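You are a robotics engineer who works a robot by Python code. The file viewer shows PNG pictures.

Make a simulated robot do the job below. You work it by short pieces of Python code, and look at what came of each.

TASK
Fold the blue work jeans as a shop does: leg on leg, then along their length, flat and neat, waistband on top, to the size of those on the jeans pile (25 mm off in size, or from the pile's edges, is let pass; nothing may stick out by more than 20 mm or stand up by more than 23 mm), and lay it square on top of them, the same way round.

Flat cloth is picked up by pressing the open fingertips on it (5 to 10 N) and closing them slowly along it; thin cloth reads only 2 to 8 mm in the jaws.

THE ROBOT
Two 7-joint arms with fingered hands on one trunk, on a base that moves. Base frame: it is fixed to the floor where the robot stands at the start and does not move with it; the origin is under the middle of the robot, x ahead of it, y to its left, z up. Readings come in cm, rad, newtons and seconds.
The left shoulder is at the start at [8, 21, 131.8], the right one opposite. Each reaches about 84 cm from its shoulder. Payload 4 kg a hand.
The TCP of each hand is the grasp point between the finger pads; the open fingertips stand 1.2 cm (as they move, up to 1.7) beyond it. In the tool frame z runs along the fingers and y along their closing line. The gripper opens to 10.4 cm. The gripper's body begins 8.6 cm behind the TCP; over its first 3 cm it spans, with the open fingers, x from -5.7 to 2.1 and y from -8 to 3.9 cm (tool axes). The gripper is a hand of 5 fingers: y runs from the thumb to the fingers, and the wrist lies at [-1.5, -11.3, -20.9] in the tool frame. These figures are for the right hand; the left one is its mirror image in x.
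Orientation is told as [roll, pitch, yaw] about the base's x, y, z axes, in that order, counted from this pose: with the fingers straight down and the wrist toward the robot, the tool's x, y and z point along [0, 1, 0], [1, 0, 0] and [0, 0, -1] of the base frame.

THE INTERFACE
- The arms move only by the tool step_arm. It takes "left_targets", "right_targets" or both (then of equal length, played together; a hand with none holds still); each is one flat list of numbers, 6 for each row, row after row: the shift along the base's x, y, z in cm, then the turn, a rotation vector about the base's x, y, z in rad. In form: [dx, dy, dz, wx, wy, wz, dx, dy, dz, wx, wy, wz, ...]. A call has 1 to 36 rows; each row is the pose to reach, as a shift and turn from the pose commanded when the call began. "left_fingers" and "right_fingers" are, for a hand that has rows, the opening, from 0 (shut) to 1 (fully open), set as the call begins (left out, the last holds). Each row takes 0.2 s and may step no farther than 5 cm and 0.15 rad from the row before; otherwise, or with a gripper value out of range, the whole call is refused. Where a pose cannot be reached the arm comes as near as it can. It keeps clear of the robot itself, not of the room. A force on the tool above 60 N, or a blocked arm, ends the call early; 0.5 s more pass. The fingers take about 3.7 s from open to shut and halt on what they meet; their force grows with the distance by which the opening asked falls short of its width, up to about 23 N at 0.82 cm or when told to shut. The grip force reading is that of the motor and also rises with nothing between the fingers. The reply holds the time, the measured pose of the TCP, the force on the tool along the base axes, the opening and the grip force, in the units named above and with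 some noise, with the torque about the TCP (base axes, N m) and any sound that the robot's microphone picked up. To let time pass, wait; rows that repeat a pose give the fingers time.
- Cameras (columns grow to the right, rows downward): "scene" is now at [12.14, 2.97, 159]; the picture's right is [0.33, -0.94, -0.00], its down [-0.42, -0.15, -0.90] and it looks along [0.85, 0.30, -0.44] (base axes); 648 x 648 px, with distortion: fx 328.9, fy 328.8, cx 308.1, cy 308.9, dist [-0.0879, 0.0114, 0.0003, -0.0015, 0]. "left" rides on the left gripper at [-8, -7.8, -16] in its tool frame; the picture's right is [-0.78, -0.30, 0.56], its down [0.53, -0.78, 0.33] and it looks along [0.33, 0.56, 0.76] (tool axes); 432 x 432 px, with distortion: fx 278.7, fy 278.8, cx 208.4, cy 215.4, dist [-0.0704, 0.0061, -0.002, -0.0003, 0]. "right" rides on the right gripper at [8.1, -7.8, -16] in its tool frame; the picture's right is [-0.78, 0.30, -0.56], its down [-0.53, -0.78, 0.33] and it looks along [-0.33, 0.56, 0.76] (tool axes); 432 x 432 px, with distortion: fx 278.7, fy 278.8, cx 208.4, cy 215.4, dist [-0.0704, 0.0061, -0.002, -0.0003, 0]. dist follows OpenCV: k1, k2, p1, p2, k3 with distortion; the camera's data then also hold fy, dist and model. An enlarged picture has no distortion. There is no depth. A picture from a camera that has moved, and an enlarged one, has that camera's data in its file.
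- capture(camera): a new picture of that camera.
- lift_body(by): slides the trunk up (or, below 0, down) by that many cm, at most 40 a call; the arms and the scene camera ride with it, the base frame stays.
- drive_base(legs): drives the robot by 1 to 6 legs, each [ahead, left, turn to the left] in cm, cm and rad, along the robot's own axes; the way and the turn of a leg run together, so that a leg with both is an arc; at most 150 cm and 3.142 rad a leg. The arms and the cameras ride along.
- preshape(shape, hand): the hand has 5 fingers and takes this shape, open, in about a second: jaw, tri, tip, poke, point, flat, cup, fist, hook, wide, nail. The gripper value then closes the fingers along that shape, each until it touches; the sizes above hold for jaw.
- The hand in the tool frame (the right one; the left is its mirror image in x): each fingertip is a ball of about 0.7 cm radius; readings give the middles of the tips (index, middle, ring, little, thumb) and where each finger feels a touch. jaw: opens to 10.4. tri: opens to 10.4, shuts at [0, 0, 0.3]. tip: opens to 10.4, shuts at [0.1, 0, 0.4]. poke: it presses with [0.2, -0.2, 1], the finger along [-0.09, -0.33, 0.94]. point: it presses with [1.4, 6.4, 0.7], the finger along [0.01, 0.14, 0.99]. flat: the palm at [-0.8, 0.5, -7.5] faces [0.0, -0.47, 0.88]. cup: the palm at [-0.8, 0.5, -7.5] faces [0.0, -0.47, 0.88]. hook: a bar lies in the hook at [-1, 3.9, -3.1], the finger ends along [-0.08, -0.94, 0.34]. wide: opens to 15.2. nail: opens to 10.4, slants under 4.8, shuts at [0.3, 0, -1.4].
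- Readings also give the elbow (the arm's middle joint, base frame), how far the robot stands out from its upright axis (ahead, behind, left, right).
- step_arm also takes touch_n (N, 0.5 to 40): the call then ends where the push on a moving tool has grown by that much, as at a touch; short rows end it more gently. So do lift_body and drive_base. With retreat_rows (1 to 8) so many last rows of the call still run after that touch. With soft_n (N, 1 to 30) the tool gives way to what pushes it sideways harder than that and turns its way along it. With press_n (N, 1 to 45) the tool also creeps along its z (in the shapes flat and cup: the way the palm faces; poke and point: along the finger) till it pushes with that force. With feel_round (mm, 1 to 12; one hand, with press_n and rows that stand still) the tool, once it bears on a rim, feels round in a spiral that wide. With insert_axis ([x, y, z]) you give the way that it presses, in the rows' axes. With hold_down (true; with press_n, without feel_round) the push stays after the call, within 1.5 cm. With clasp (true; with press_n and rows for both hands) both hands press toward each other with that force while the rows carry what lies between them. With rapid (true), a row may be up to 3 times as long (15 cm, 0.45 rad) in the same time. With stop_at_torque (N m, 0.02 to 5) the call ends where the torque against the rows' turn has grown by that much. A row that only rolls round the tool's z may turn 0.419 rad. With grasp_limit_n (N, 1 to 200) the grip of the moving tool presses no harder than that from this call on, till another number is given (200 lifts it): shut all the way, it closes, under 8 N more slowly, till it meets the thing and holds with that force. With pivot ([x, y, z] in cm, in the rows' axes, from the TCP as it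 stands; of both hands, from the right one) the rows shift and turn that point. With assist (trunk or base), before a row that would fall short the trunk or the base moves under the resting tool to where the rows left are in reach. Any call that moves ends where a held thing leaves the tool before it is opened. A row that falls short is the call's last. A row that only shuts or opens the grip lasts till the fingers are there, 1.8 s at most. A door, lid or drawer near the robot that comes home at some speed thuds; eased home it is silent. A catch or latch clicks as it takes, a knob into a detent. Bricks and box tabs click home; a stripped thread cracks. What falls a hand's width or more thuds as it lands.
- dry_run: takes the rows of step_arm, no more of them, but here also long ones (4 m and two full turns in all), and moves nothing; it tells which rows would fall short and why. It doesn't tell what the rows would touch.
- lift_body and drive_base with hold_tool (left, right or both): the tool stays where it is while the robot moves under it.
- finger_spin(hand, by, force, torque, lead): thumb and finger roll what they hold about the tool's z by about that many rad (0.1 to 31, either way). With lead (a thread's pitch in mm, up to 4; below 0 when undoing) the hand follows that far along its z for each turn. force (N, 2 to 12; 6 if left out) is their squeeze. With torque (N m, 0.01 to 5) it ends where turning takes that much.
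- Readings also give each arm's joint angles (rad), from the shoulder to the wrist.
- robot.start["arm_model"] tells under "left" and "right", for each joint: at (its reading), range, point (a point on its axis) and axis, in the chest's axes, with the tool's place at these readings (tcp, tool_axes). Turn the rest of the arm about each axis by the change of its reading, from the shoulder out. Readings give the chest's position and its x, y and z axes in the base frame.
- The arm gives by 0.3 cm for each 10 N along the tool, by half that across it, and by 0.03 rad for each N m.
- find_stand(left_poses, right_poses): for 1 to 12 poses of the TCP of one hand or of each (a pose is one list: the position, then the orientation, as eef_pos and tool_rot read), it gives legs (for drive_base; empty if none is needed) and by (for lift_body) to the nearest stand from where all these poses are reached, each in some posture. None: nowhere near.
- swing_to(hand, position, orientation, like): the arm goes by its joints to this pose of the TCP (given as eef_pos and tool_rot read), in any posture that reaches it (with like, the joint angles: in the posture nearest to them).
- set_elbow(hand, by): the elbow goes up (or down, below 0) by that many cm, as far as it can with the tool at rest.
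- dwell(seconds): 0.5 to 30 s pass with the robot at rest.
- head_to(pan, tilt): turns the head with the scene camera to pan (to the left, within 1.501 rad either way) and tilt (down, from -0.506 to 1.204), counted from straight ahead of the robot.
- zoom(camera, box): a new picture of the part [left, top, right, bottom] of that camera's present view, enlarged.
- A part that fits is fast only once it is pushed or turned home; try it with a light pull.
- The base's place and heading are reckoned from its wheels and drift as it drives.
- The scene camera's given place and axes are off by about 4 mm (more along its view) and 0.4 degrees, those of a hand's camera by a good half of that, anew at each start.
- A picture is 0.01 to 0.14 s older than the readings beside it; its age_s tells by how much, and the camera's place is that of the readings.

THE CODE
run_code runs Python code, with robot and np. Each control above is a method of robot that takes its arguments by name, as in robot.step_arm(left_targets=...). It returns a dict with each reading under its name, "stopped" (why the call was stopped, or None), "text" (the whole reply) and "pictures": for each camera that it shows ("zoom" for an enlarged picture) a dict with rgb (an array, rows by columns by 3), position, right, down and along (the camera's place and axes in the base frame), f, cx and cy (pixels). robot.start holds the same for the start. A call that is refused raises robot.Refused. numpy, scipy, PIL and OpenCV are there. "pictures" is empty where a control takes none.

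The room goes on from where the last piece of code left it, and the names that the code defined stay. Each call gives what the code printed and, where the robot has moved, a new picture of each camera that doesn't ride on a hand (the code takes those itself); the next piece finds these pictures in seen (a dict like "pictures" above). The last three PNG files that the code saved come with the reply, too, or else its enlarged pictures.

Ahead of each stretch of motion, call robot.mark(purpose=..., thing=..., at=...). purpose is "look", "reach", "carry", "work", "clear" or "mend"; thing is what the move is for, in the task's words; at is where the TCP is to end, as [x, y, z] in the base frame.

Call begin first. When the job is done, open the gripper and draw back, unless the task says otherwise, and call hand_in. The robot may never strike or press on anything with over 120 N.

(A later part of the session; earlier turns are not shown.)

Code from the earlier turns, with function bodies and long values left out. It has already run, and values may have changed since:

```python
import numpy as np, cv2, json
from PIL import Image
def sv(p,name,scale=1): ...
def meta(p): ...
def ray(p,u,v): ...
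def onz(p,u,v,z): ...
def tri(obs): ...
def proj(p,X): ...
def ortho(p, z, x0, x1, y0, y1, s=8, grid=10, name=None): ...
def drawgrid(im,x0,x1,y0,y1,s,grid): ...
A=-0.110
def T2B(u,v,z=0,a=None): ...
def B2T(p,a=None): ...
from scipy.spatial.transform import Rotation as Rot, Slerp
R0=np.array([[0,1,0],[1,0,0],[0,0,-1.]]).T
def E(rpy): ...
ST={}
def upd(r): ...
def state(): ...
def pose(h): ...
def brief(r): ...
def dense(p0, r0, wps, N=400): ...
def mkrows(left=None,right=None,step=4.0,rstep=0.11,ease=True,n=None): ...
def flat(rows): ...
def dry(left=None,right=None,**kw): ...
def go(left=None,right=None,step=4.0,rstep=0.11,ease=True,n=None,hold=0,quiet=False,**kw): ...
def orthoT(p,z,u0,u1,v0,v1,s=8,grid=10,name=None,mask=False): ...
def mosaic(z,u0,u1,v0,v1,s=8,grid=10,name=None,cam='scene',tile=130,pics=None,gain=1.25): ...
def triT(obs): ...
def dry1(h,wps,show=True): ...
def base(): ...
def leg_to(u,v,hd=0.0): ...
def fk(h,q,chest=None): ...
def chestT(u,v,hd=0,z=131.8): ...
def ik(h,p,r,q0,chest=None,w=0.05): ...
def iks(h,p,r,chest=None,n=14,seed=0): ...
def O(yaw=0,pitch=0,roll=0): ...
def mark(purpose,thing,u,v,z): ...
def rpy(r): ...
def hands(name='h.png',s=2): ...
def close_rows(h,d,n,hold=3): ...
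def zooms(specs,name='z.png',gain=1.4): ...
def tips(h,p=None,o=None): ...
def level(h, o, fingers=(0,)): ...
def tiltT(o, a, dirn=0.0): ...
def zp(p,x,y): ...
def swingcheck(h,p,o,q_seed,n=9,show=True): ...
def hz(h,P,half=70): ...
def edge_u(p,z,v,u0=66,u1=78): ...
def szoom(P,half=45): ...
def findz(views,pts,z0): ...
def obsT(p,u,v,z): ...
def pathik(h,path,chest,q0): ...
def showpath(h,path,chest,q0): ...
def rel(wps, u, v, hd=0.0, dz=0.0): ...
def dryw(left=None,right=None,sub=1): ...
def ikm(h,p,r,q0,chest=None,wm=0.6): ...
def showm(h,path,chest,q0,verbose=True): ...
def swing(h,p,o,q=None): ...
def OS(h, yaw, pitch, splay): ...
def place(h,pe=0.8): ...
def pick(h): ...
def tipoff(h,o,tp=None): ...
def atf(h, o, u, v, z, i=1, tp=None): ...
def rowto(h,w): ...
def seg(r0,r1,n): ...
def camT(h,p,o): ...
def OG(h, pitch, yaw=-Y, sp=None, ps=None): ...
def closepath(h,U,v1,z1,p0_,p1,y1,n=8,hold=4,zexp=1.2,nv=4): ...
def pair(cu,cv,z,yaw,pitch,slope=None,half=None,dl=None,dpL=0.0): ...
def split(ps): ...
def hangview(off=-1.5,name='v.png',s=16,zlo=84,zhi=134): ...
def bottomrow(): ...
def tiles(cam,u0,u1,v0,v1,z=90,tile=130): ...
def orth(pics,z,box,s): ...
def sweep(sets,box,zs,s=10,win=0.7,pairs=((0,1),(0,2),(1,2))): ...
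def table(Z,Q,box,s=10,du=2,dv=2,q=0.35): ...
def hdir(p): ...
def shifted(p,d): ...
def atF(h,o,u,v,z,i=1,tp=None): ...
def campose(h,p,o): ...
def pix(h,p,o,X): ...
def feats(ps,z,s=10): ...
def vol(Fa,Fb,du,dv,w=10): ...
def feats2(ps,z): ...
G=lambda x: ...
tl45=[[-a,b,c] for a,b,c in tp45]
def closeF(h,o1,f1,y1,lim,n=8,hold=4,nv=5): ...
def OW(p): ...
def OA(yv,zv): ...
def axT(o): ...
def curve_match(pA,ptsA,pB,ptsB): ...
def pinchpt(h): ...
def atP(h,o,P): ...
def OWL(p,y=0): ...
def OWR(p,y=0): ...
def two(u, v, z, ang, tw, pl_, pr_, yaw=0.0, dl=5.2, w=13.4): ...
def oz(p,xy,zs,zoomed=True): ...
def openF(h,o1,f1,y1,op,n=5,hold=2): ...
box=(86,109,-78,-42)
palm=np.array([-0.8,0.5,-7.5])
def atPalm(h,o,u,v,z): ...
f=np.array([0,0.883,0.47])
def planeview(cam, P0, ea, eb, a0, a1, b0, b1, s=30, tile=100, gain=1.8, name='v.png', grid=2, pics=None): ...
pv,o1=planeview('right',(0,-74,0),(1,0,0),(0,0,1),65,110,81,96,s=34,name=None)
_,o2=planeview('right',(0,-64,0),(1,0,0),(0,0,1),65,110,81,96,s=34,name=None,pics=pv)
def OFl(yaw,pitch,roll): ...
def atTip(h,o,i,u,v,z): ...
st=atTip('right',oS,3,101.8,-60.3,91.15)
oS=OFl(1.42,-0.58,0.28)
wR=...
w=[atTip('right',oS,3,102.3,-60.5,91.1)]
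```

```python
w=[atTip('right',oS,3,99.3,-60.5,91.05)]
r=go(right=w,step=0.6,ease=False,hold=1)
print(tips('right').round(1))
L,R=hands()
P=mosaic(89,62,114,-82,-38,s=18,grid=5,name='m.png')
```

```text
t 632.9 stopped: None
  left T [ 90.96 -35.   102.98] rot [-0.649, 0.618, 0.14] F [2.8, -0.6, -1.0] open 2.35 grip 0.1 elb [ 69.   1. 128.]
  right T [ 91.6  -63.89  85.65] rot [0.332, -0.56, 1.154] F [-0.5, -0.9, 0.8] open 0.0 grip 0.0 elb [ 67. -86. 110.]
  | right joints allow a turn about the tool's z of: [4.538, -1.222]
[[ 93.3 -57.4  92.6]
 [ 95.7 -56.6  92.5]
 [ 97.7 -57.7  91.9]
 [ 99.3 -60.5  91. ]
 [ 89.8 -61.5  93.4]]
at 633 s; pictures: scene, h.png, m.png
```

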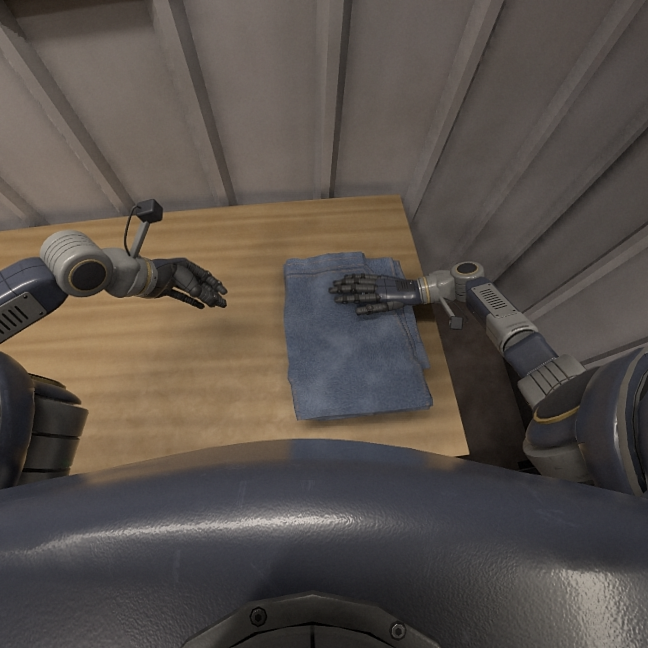

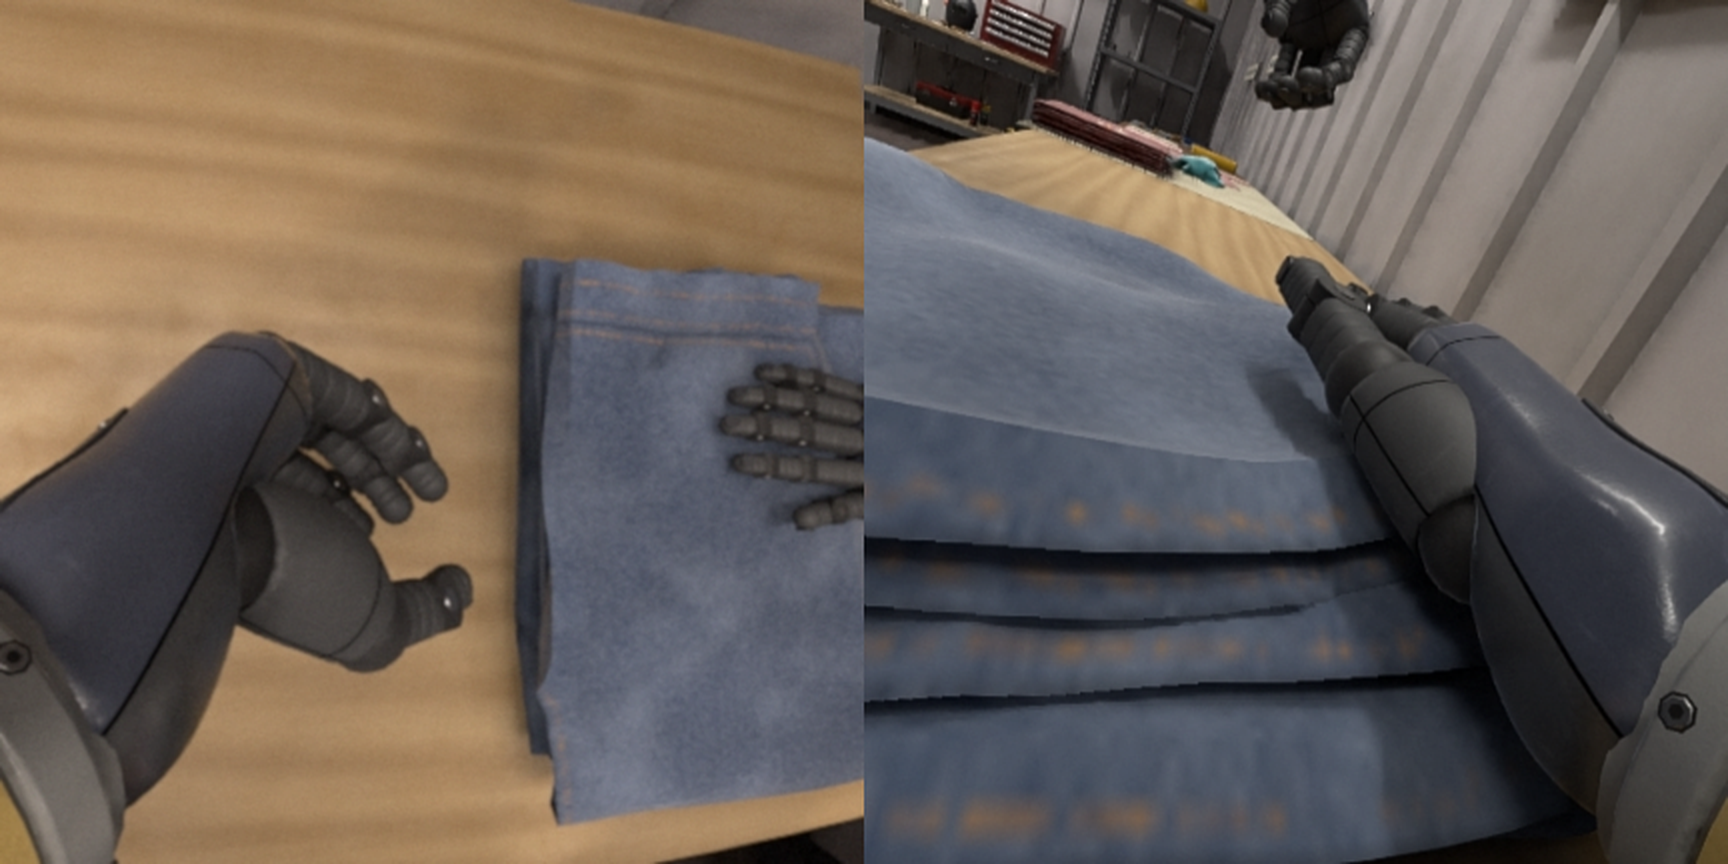

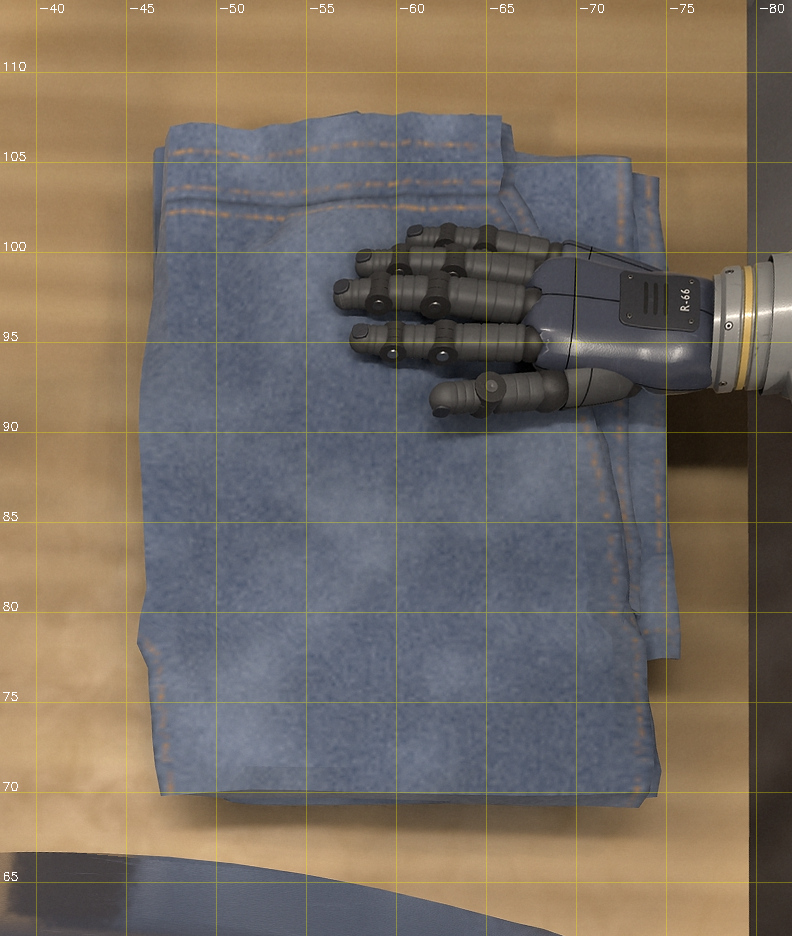

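```python
w=[atTip('right',oS,3,96.5,-60.5,90.8),atTip('right',oS,3,91.5,-60.5,90.7)]
r=go(right=w,step=0.8,ease=False,hold=1)
print(tips('right').round(1))
L,R=hands()
P=mosaic(89,62,114,-82,-38,s=18,grid=5,name='m.png')
```

```text
t 635.5 stopped: None
  left T [ 90.99 -34.99 102.96] rot [-0.649, 0.618, 0.141] F [2.8, -0.9, -0.8] open 2.35 grip 0.0 elb [ 69.   1. 128.]
  right T [ 83.7  -63.84  85.34] rot [0.328, -0.557, 1.161] F [0.8, -0.6, -0.7] open 0.0 grip 0.1 elb [ 58. -85. 109.]
  | right joints allow a turn about the tool's z of: [1.047, -1.571]
[[ 85.3 -57.3  92.3]
 [ 87.8 -56.5  92.1]
 [ 89.8 -57.6  91.5]
 [ 91.4 -60.5  90.6]
 [ 81.9 -61.4  93.1]]
at 636 s; pictures: scene, h.png, m.png
```

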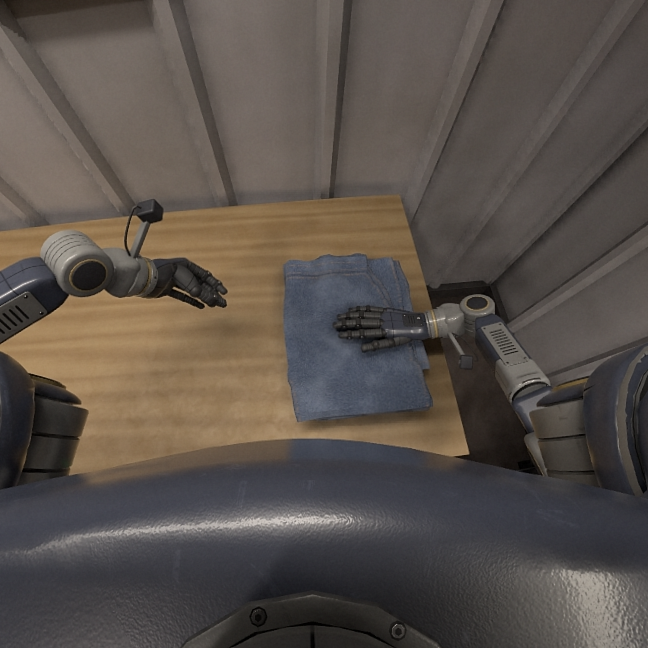

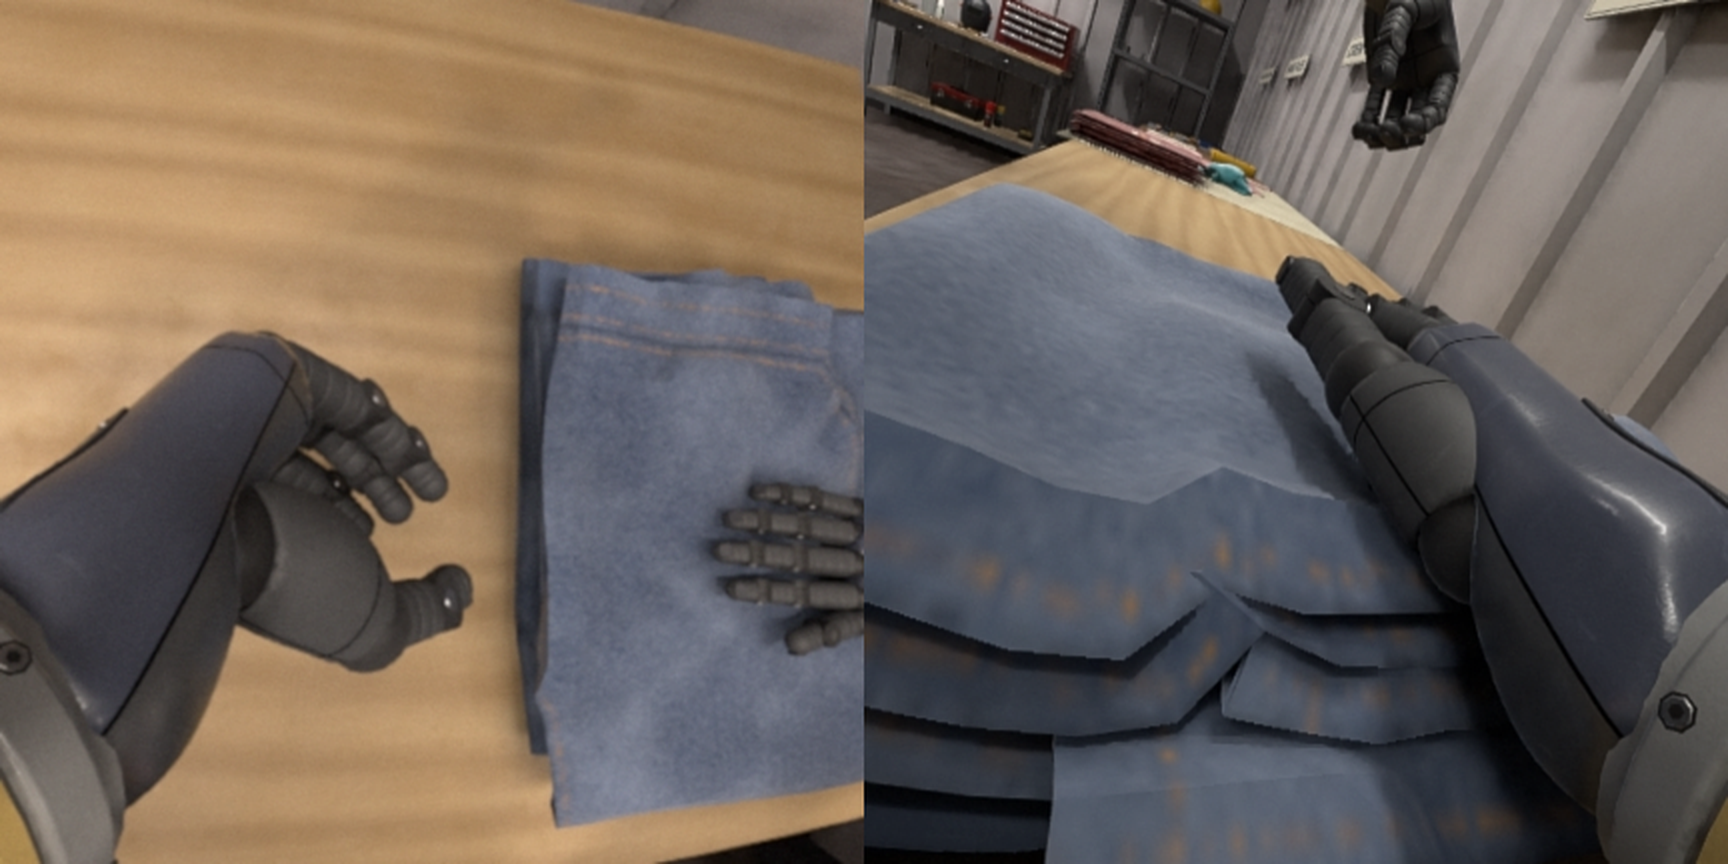

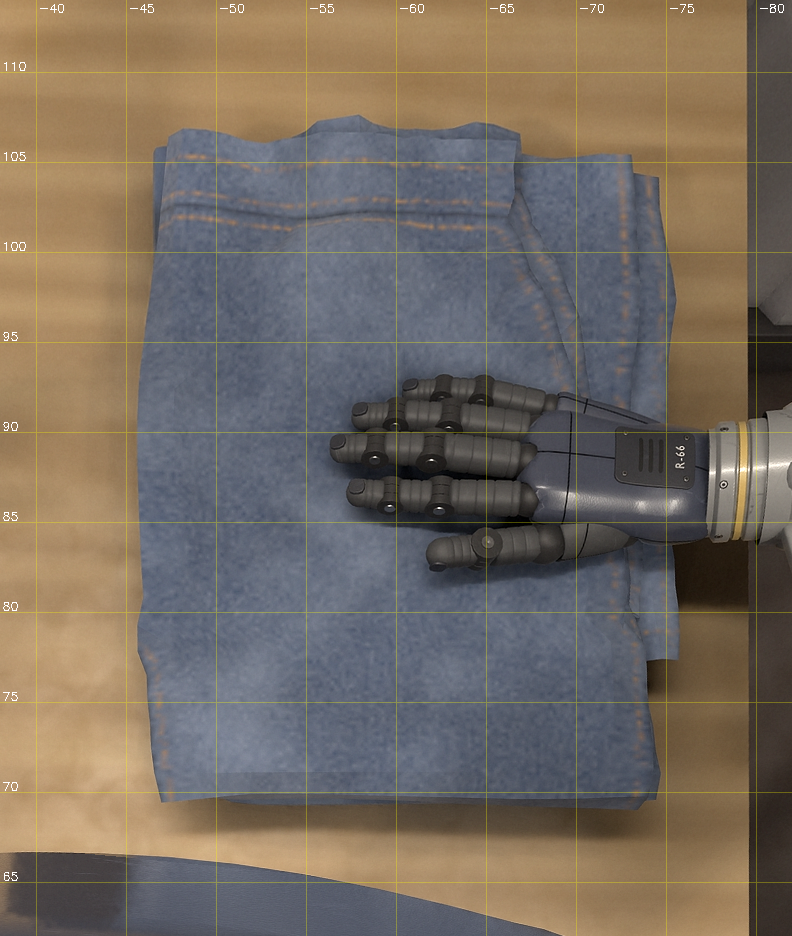

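```python
def hmap(b,cams=('left','scene'),off=(2,-4),z0=87.8,z1=94.0,w=8,q=0.4,du=1.5,dv=2):
    global box
    box=b;zz=np.arange(z0,z1,0.1)
    Fa,Fb=[[feats(S_,z) for z in zz] for S_ in [tiles(c,*box,tile=110) for c in cams]]
    C=vol(Fa,Fb,*off,w=w);table(zz[C.argmax(0)],C.max(0),box,q=q,du=du,dv=dv);return zz[C.argmax(0)],C.max(0)
Z,Q=hmap((66,109,-72,-42),du=2)
pv,o1=planeview('right',(0,-70,0),(1,0,0),(0,0,1),65,110,84,96,s=34,name='v.png')
```

```text
u\v   -44   -46   -48   -50   -52   -54   -56   -58   -60   -62   -64   -66   -68   -70
  107     .     .     .     .     .     .     .     .     .     .     .     .     .     .
  105     .     .     .     .  90.0     .  92.0     .  91.3  91.3     .     .     .     .
  103     .     .  90.4  90.3  90.2  90.6  91.7  91.5  91.3  91.5  91.7  91.6  91.5     .
  101     .     .  90.2  90.3  90.2  90.5  91.1  91.2  91.2  91.4  91.6  93.3  90.4     .
   99     .     .  89.8  90.2  90.3  93.7  93.9  91.5  91.2  91.2  91.7  90.0  89.9     .
   97     .     .  89.3  89.8  90.7  91.5  91.6  91.6  91.4  91.5  92.0  91.9     .     .
   95     .     .  89.3  89.4  90.5  91.2  91.4  91.4  91.5  91.7  91.8     .     .     .
   93     .     .  89.2  89.1  89.9  90.9  91.1  91.0  90.9  91.1  91.5  91.3  89.0     .
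   91     .     .  89.3  89.0  89.5  90.2  90.8  90.9     .     .     .     .     .     .
   89     .  89.7  89.1  88.9  89.1  89.8  90.6     .     .     .     .     .     .     .
   87     .     .  89.5  88.9  89.1  89.5  89.8     .     .     .     .     .     .     .
   85     .     .  89.6  89.0  89.2  89.3  89.8  89.7     .     .     .     .     .     .
   83     .     .  89.6  89.2  89.2  89.3  89.8  90.1  90.2     .     .     .     .     .
   81     .  92.7  89.6  89.3  89.2  89.4  89.6  90.1  90.2  90.0  92.0  91.9  91.6     .
   79     .     .     .     .  89.2  89.3     .  90.0     .  90.1  89.9  90.0  90.1     .
   77     .     .     .     .  89.5     .     .     .     .  89.8  89.8     .  90.0  90.2
   75     .     .     .     .     .     .     .     .     .  90.4     .     .  90.1     .
   73     .     .  90.2  90.5     .     .     .     .     .     .  94.0     .     .     .
   71     .     .     .     .  89.7     .     .     .     .  90.9  90.8     .     .     .
   69     .     .     .     .     .     .     .     .     .     .     .     .     .     .
at 636 s; pictures: v.png
```

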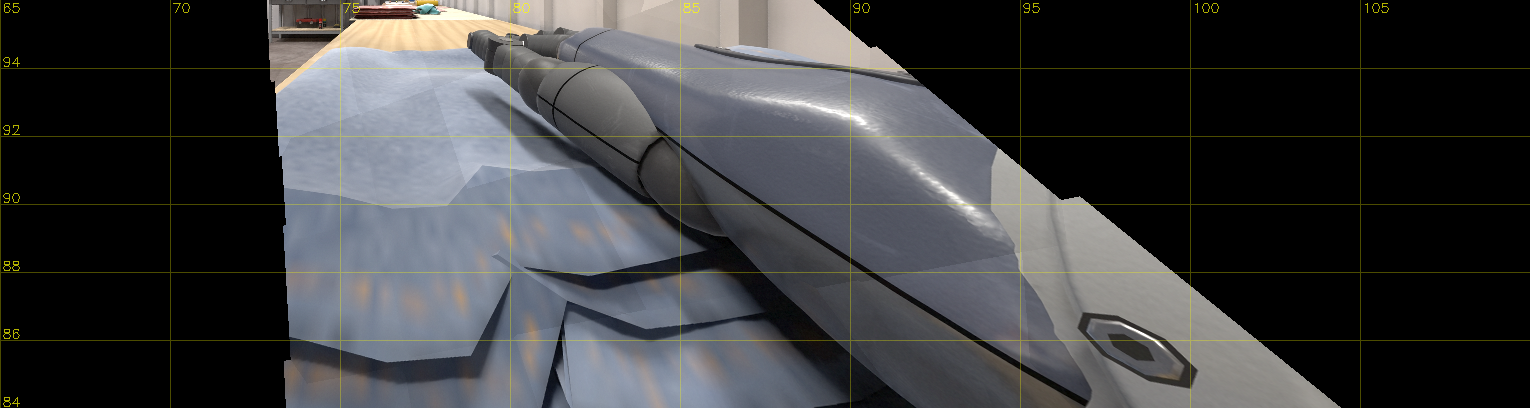

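```python
def atCam(h,o,u,v,z):
    sx=-1 if h=='left' else 1;return (T2B(u,v,z)-o.as_matrix()@R0@np.array([8*sx,-7.8,-16]),o)
oV=O(0.95,-0.8)
end=atCam('right',oV,83,-91,89.0)
print(B2T(end[0]).round(1),tips('right',*end).round(1),B2T(end[0]+oV.as_matrix()@R0@palm).round(1),B2T(end[0]+oV.as_matrix()@R0@np.array([-1.5,-11.3,-20.9])).round(1))
for X in [(85,-74,88),(90,-74,88),(96,-74,88.5),(104,-73,88)]: print(X,pix('right',*end,X))
print([pix('right',*end,t) for t in tips('right',*end)])
```

```text
[ 99.3 -81.9  83.4] [[101.4 -77.2  91.6]
 [103.8 -77.7  92.3]
 [105.1 -79.7  92.2]
 [105.4 -83.   91.2]
 [ 96.4 -79.   90.7]] [ 97.1 -86.5  89. ] [  87.3 -101.4   89.9]
(85, -74, 88) [-33.  16.]
(90, -74, 88) [77. 91.]
(96, -74, 88.5) [155. 136.]
(104, -73, 88) [202. 175.]
[array([243., 151.]), array([263., 159.]), array([284., 178.]), array([309., 208.]), array([219., 141.])]
at 636 s; pictures: none, as the robot has not moved
```

```python
end=atCam('right',oV,83,-92,89.0)
wR=[atTip('right',oS,3,91.5,-61,95.0),atPalm('right',OFl(1.2,-0.65,0.15),92,-80,96.5),atPalm('right',OFl(1.0,-0.76,0.03),96.3,-87,93),end]
d=dryw(right=wR);print(d)
if 'every row' in d:
    mark('look','blue work jeans',*B2T(end[0]))
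    r=go(right=wR,step=3.2,rstep=0.1,hold=1)
    L,R=hands()
    pv,o1=planeview('right',(0,-73.5,0),(1,0,0),(0,0,1),84,110,81,95,s=55,name='v.png',gain=3.0,tile=110)
    P=mosaic(89,62,114,-82,-38,s=18,grid=5,name='m.png')
```

```text
right hand would fall short: row 4 (row 4: joint 4 at its end (1 is at the shoulder); short by 2.4 cm and 0.035 rad; the last pose is in reach with the trunk moved by -10.0 cm; with assist the robot looks for a place from which the rows are in reach)
at 636 s; pictures: scene
```

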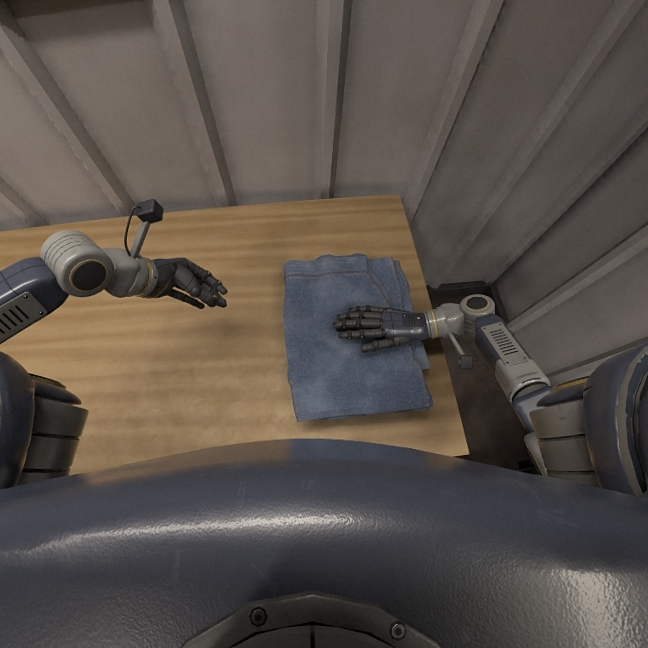

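```python
for yaw,pitch,roll,cam in [(0.95,-0.7,-0.3,(82,-90,89)),(0.85,-0.7,-0.35,(82,-90,89)),(0.9,-0.65,-0.45,(83,-91,89)),(0.9,-0.7,-0.2,(81,-89,89.5))]:
    o=OFl(yaw,pitch,roll);e=atCam('right',o,*cam)
    print(yaw,pitch,roll,tips('right',*e).round(1).tolist(),B2T(e[0]+o.as_matrix()@R0@np.array([-1.5,-11.3,-20.9])).round(1))
    print('  ',[pix('right',*e,X).tolist() for X in [(88,-74,88),(92,-74,88),(96,-74,88.5),(104,-73,88)]],dryw(right=[wR[0],wR[1],e]))
```

```text
0.95 -0.7 -0.3 [[101.0, -77.0, 91.6], [103.2, -77.4, 92.9], [104.2, -79.5, 93.4], [104.4, -82.9, 93.3], [96.0, -78.7, 90.2]] [  85.  -100.    93.1]
   [[76.0, 11.0], [128.0, 76.0], [168.0, 114.0], [198.0, 164.0]] every row is in reach
0.85 -0.7 -0.35 [[102.2, -79.0, 92.0], [104.3, -79.7, 93.3], [105.1, -81.8, 94.0], [104.8, -85.3, 94.0], [97.1, -80.3, 90.4]] [  83.7 -100.2   93.5]
   [[45.0, -42.0], [104.0, 39.0], [146.0, 84.0], [177.0, 138.0]] every row is in reach
0.9 -0.65 -0.45 [[102.7, -79.1, 91.7], [104.7, -79.5, 93.2], [105.6, -81.6, 94.1], [105.4, -85.0, 94.4], [97.8, -80.7, 90.0]] [  84.8 -100.6   94.6]
   [[59.0, -88.0], [113.0, 9.0], [153.0, 64.0], [181.0, 128.0]] every row is in reach
0.9 -0.7 -0.2 [[100.5, -76.6, 91.4], [102.8, -77.2, 92.4], [103.8, -79.3, 92.7], [103.8, -82.8, 92.4], [95.4, -78.2, 90.2]] [ 84.  -99.3  92.8]
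   [[78.0, 44.0], [132.0, 97.0], [172.0, 127.0], [205.0, 167.0]] every row is in reach
at 636 s; pictures: scene
```

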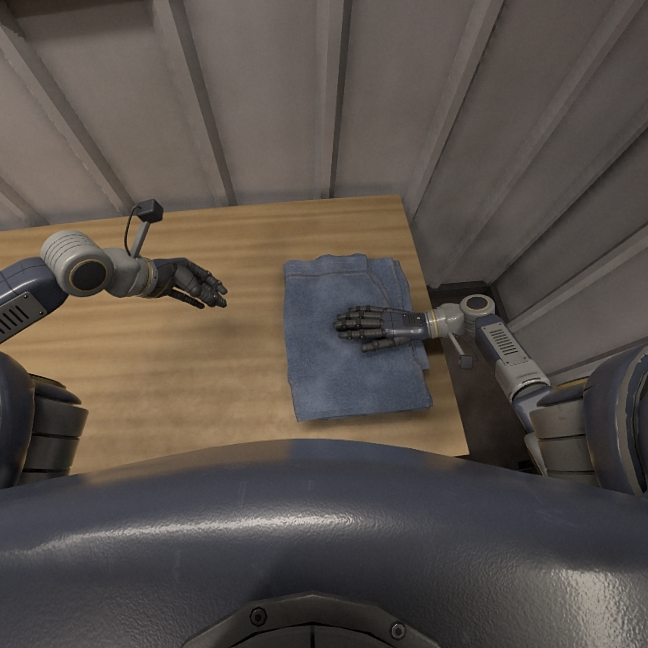

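```python
oV=OFl(0.95,-0.72,-0.25);end=atCam('right',oV,82,-90.7,89)
wR=[atTip('right',oS,3,91.5,-61,95.0),atPalm('right',OFl(1.2,-0.65,0.05),92,-79,96.5),atPalm('right',OFl(1.0,-0.7,-0.18),95.5,-85.5,94),end]
d=dryw(right=wR);print(d)
if 'every row' in d:
    mark('look','blue work jeans',*B2T(end[0]))
    r=go(right=wR,step=3.2,rstep=0.1,hold=1)
    L,R=hands()
    pv,o1=planeview('right',(0,-73.5,0),(1,0,0),(0,0,1),84,110,81,95,s=55,name='v.png',gain=3.0,tile=110)
    P=mosaic(89,62,114,-82,-38,s=18,grid=5,name='m.png')
```

```text
every row is in reach
t 638.8 stopped: None
  left T [ 90.95 -35.03 102.98] rot [-0.649, 0.618, 0.141] F [3.4, -1.4, -1.1] open 2.35 grip 0.0 elb [ 69.   1. 128.]
  right T [ 99.67 -83.87  84.25] rot [-0.319, -0.696, 0.991] F [-0.7, -1.1, 0.7] open 0.0 grip 0.1 elb [ 66. -86. 111.]
  | right joints allow a turn about the tool's z of: [2.269, -0.524]
at 639 s; pictures: scene, h.png, v.png, m.png
```

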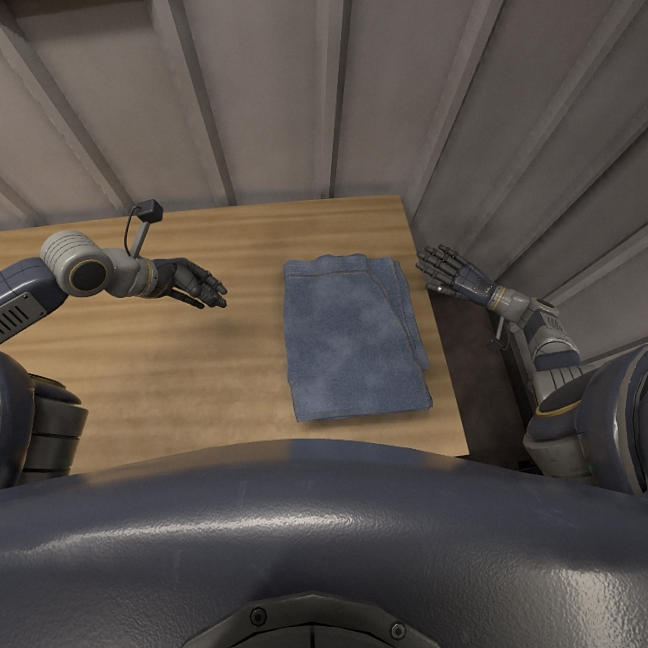

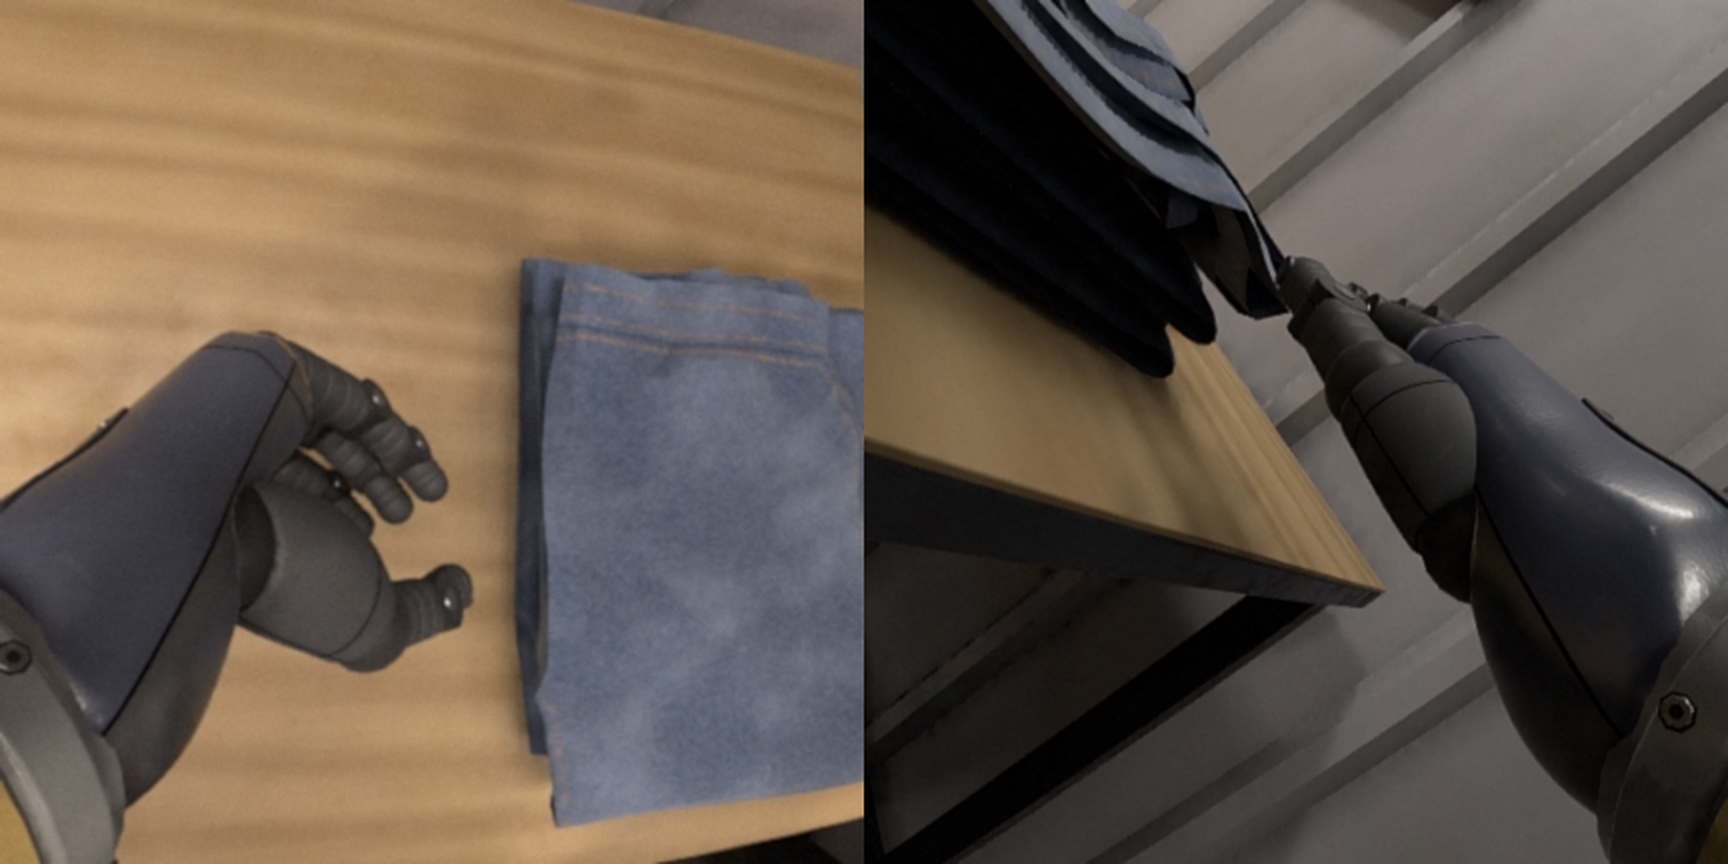

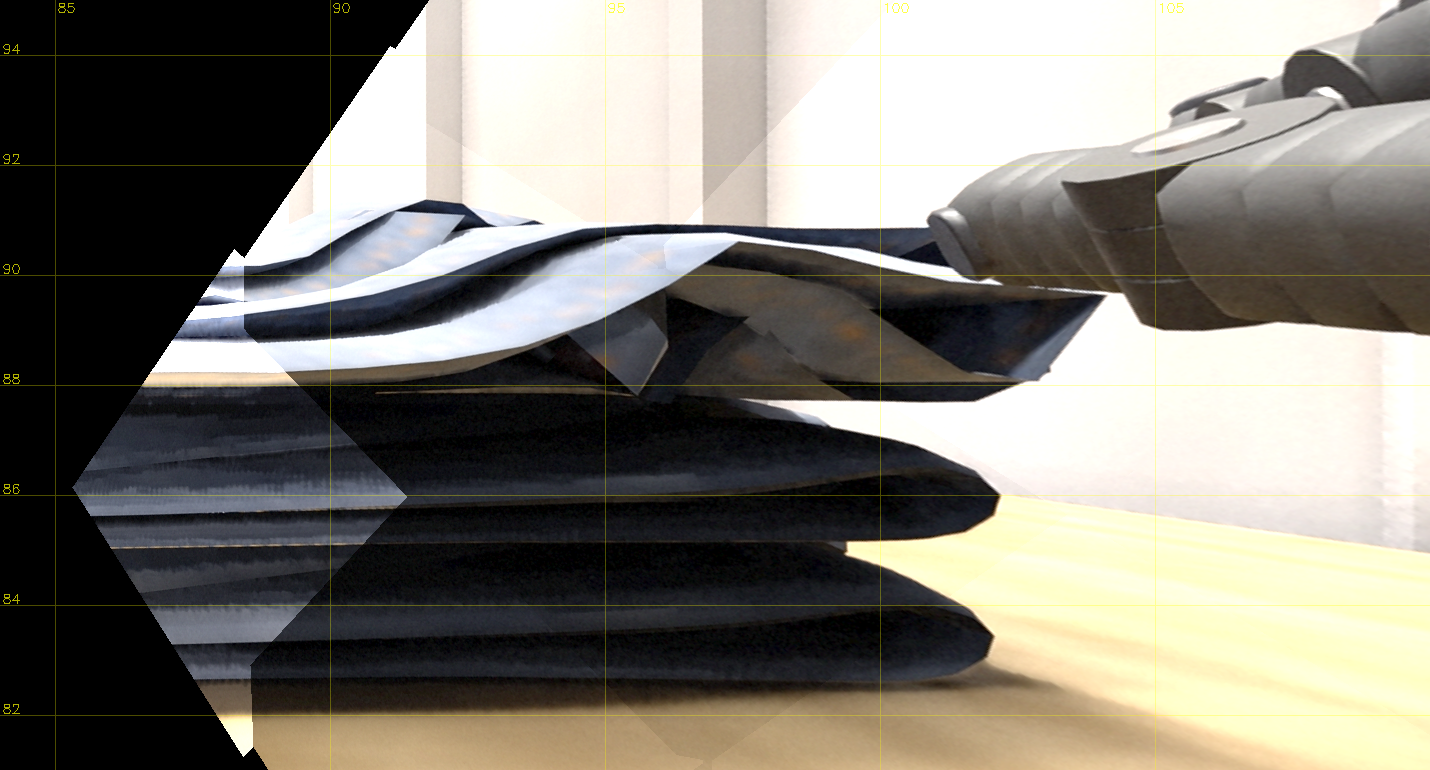

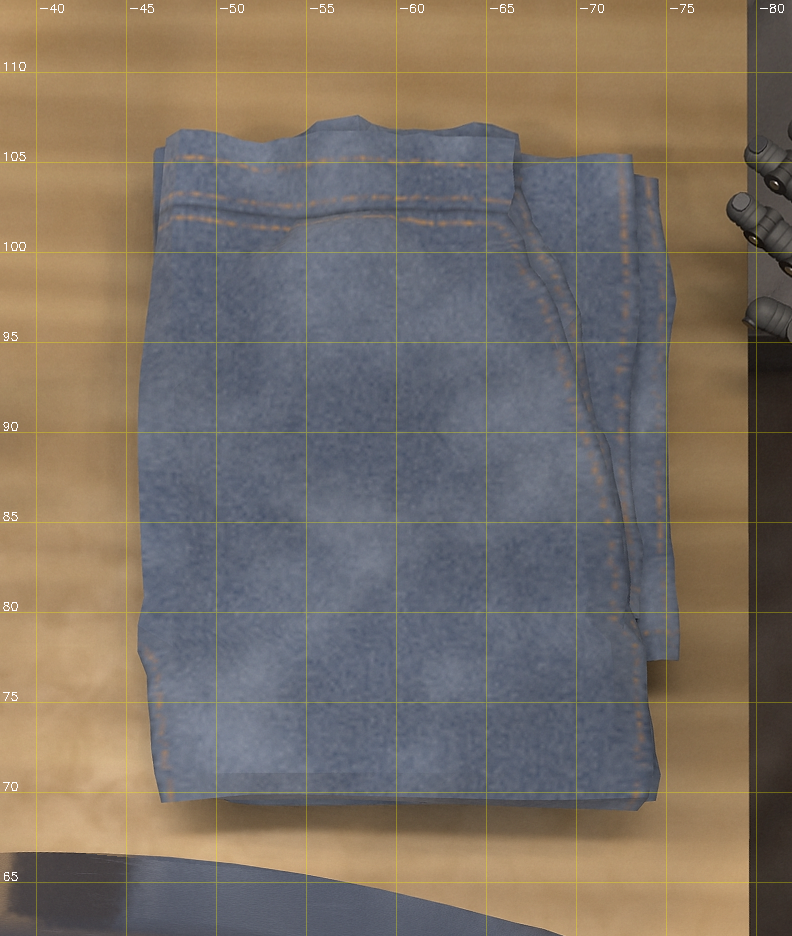

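```python
zr=zooms([('right',[110,60,220,170])],'z2.png',5.0)
o=OWL(0.66)
wL=[(T2B(101,-44,102),OS('left',0.17,0.64,0.52)),(T2B(108.5,-54.5,98),OS('left',0.06,0.66,0.35)),atF('left',o,110.0,-56.8,90.6)]
d=dryw(left=wL);print(d)
if 'every row' in d:
    mark('mend','waistband of the blue work jeans',*B2T(wL[-1][0]))
    r=go(left=wL,step=3.5,rstep=0.1,hold=1,left_fingers=0.3)
    print(tips('left').round(2),camT('left',*pose('left')))
    ps=zooms([('left',[150,200,340,390]),('scene',[275,235,385,305])],'z.png',1.8)
```

```text
every row is in reach
t 641.8 stopped: None
  left T [108.87 -57.88  92.23] rot [-0.302, 0.66, -0.077] F [1.2, -1.2, 1.9] open 3.16 grip 0.1 elb [ 92. -28. 124.]
  right T [ 99.69 -83.96  84.2 ] rot [-0.319, -0.696, 0.99] F [-1.3, -1.0, -0.3] open 0.0 grip 0.1 elb [ 66. -87. 111.]
  | left joints allow a turn about the tool's z of: [1.047, -0.524]
[[110.52 -58.56  90.62]
 [110.19 -56.92  90.2 ]
 [110.03 -55.22  90.15]
 [110.64 -53.48  90.61]
 [106.93 -58.01  93.41]] [113.62706406 -60.60170216 110.95989203]
at 642 s; pictures: scene, z2.png, z.png
```

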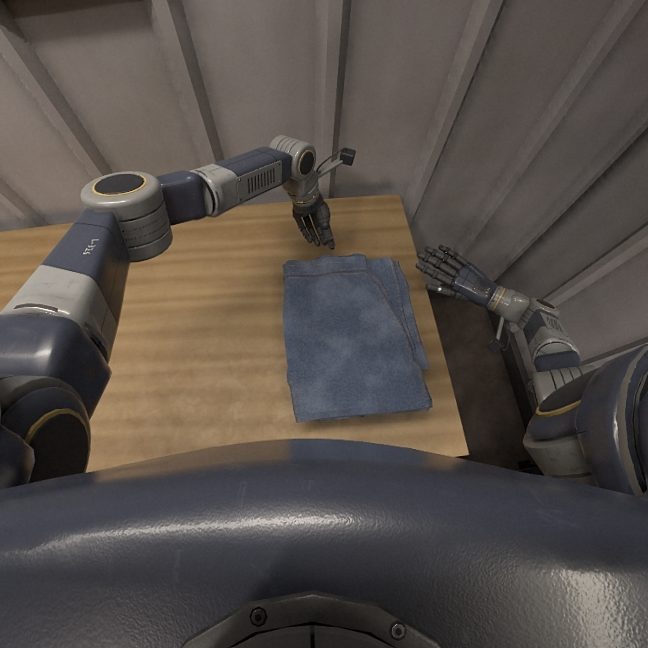

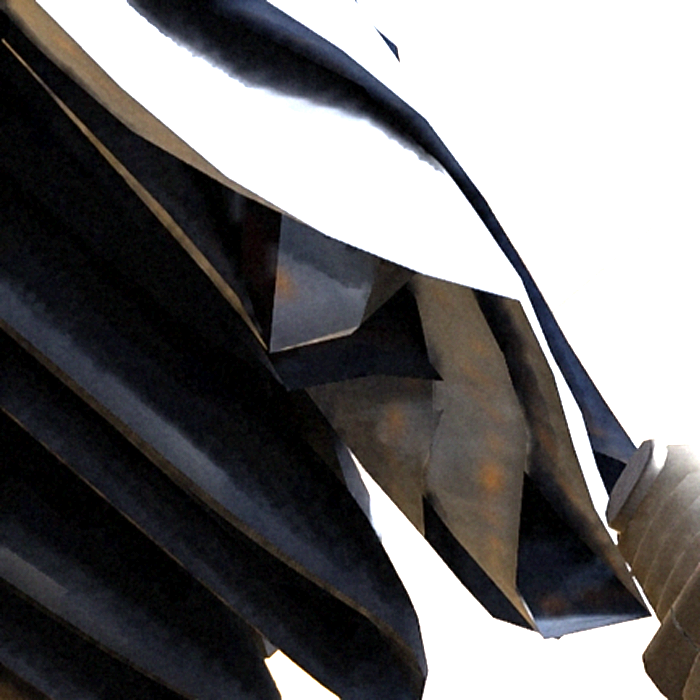

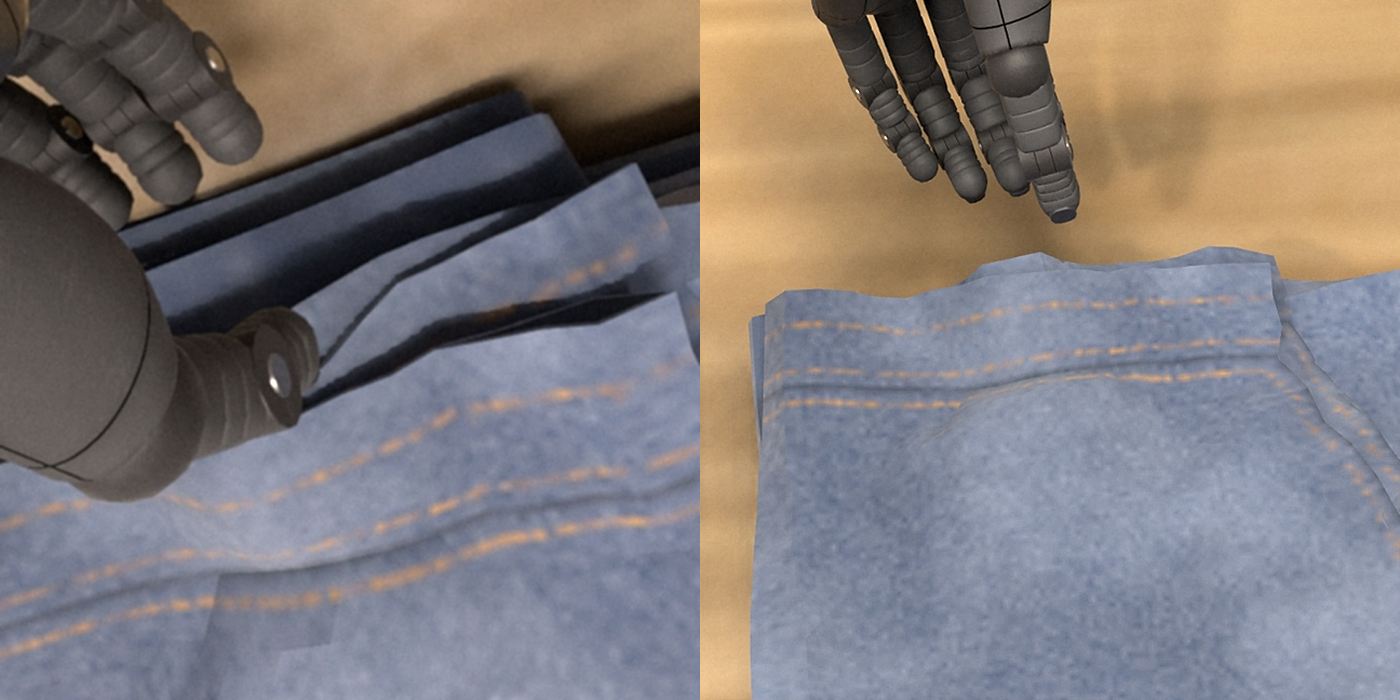

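```python
pl,psn=ps
for nm,xy in [('ply1',(300,305)),('ply1b',(380,255)),('ply1c',(480,212)),('ply2',(325,362)),('ply2k',(395,280)),('lowcorner',(637,165)),('ply4',(310,410)),('ply4k',(440,348)),('upcorner',(676,293))]:
    print(nm,oz(pl,xy,[89,90,91,92]))
for nm,xy in [('bump',(343,253)),('edge',(400,263)),('top',(340,270)),('upcorner',(570,264)),('lowcorner',(574,256)),('bump2',(510,247)),('left',(205,295))]:
    print(nm,[B2T(onz(*zp(shifted(psn,(-0.45,0.42)),*xy),z)).round(1).tolist() for z in (89,90,91,92)] if False else oz(psn,xy,[89,90,91,92]))
print(psn['rgb'].shape)
```

```text
ply1 [[105.9, -58.2, 89.0], [106.2, -58.3, 90.0], [106.6, -58.4, 91.0], [106.9, -58.5, 92.0]]
ply1b [[106.3, -60.3, 89.0], [106.6, -60.3, 90.0], [107.0, -60.4, 91.0], [107.3, -60.4, 92.0]]
ply1c [[106.4, -62.8, 89.0], [106.7, -62.7, 90.0], [107.0, -62.6, 91.0], [107.4, -62.5, 92.0]]
ply2 [[104.4, -58.2, 89.0], [104.8, -58.3, 90.0], [105.2, -58.4, 91.0], [105.7, -58.5, 92.0]]
ply2k [[105.6, -60.4, 89.0], [106.0, -60.4, 90.0], [106.4, -60.4, 91.0], [106.7, -60.5, 92.0]]
lowcorner [[106.1, -66.4, 89.0], [106.4, -66.1, 90.0], [106.8, -65.9, 91.0], [107.1, -65.6, 92.0]]
ply4 [[103.5, -57.5, 89.0], [103.9, -57.6, 90.0], [104.4, -57.7, 91.0], [104.8, -57.9, 92.0]]
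ply4k [[103.8, -60.8, 89.0], [104.2, -60.8, 90.0], [104.7, -60.8, 91.0], [105.1, -60.8, 92.0]]
upcorner [[103.0, -66.2, 89.0], [103.5, -65.9, 90.0], [104.0, -65.6, 91.0], [104.5, -65.4, 92.0]]
bump [[107.5, -58.0, 89.0], [106.9, -57.9, 90.0], [106.2, -57.8, 91.0], [105.6, -57.6, 92.0]]
edge [[106.9, -60.1, 89.0], [106.2, -60.0, 90.0], [105.6, -59.8, 91.0], [105.0, -59.6, 92.0]]
top [[106.8, -57.8, 89.0], [106.1, -57.7, 90.0], [105.5, -57.5, 91.0], [104.9, -57.4, 92.0]]
upcorner [[106.2, -66.6, 89.0], [105.6, -66.4, 90.0], [104.9, -66.1, 91.0], [104.3, -65.8, 92.0]]
lowcorner [[106.5, -66.8, 89.0], [105.9, -66.6, 90.0], [105.3, -66.3, 91.0], [104.6, -66.0, 92.0]]
bump2 [[107.2, -64.5, 89.0], [106.5, -64.2, 90.0], [105.9, -64.0, 91.0], [105.2, -63.8, 92.0]]
left [[106.2, -52.6, 89.0], [105.5, -52.5, 90.0], [104.9, -52.5, 91.0], [104.3, -52.4, 92.0]]
(648, 648, 3)
at 642 s; pictures: none, as the robot has not moved
```

```python
tl50=(np.array(tl45)+np.array([[0,.26,0]]*4+[[0,-.26,0]])).tolist()
o=OWL(0.68)
w=[atF('left',o,109.6,-56.0,89.0,tp=tl50),atF('left',o,108.4,-55.9,88.45,tp=tl50)]
print(dryw(left=w))
r=go(left=w,step=0.6,rstep=0.05,hold=1,left_fingers=0.5)
print(tips('left').round(2))
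w=[atF('left',o,106.0,-55.9,88.45)]
r=go(left=w,step=0.5,ease=False,hold=1,touch_n=7)
print(tips('left').round(2))
ps=zooms([('left',[120,150,310,340]),('scene',[275,215,385,325])],'z.png',1.9)
```

```text
every row is in reach
t 644.4 stopped: None
  left T [106.46 -56.79  91.05] rot [-0.295, 0.677, -0.077] F [0.5, -2.3, 0.6] open 5.13 grip 0.0 elb [ 92. -26. 123.]
  right T [ 99.69 -83.97  84.21] rot [-0.319, -0.696, 0.99] F [-1.1, -1.0, -0.1] open 0.0 grip 0.1 elb [ 66. -87. 111.]
  | left joints allow a turn about the tool's z of: [1.222, -0.698]
[[108.95 -57.46  88.79]
 [108.56 -55.72  88.5 ]
 [108.39 -54.09  88.24]
 [109.12 -52.35  88.7 ]
 [103.66 -57.01  93.01]]
t 646.2 stopped: None
  left T [103.88 -56.93  91.06] rot [-0.304, 0.677, -0.084] F [2.7, -1.2, 0.8] open 5.13 grip 0.0 elb [ 92. -25. 123.]
  right T [ 99.7  -83.97  84.2 ] rot [-0.319, -0.696, 0.99] F [-1.2, -1.0, -0.2] open 0.0 grip 0.1 elb [ 66. -86. 111.]
  | left joints allow a turn about the tool's z of: [1.396, -0.873]
[[106.37 -57.62  88.8 ]
 [105.98 -55.89  88.51]
 [105.82 -54.25  88.23]
 [106.55 -52.51  88.68]
 [101.08 -57.14  93.02]]
at 646 s; pictures: scene, z.png
```

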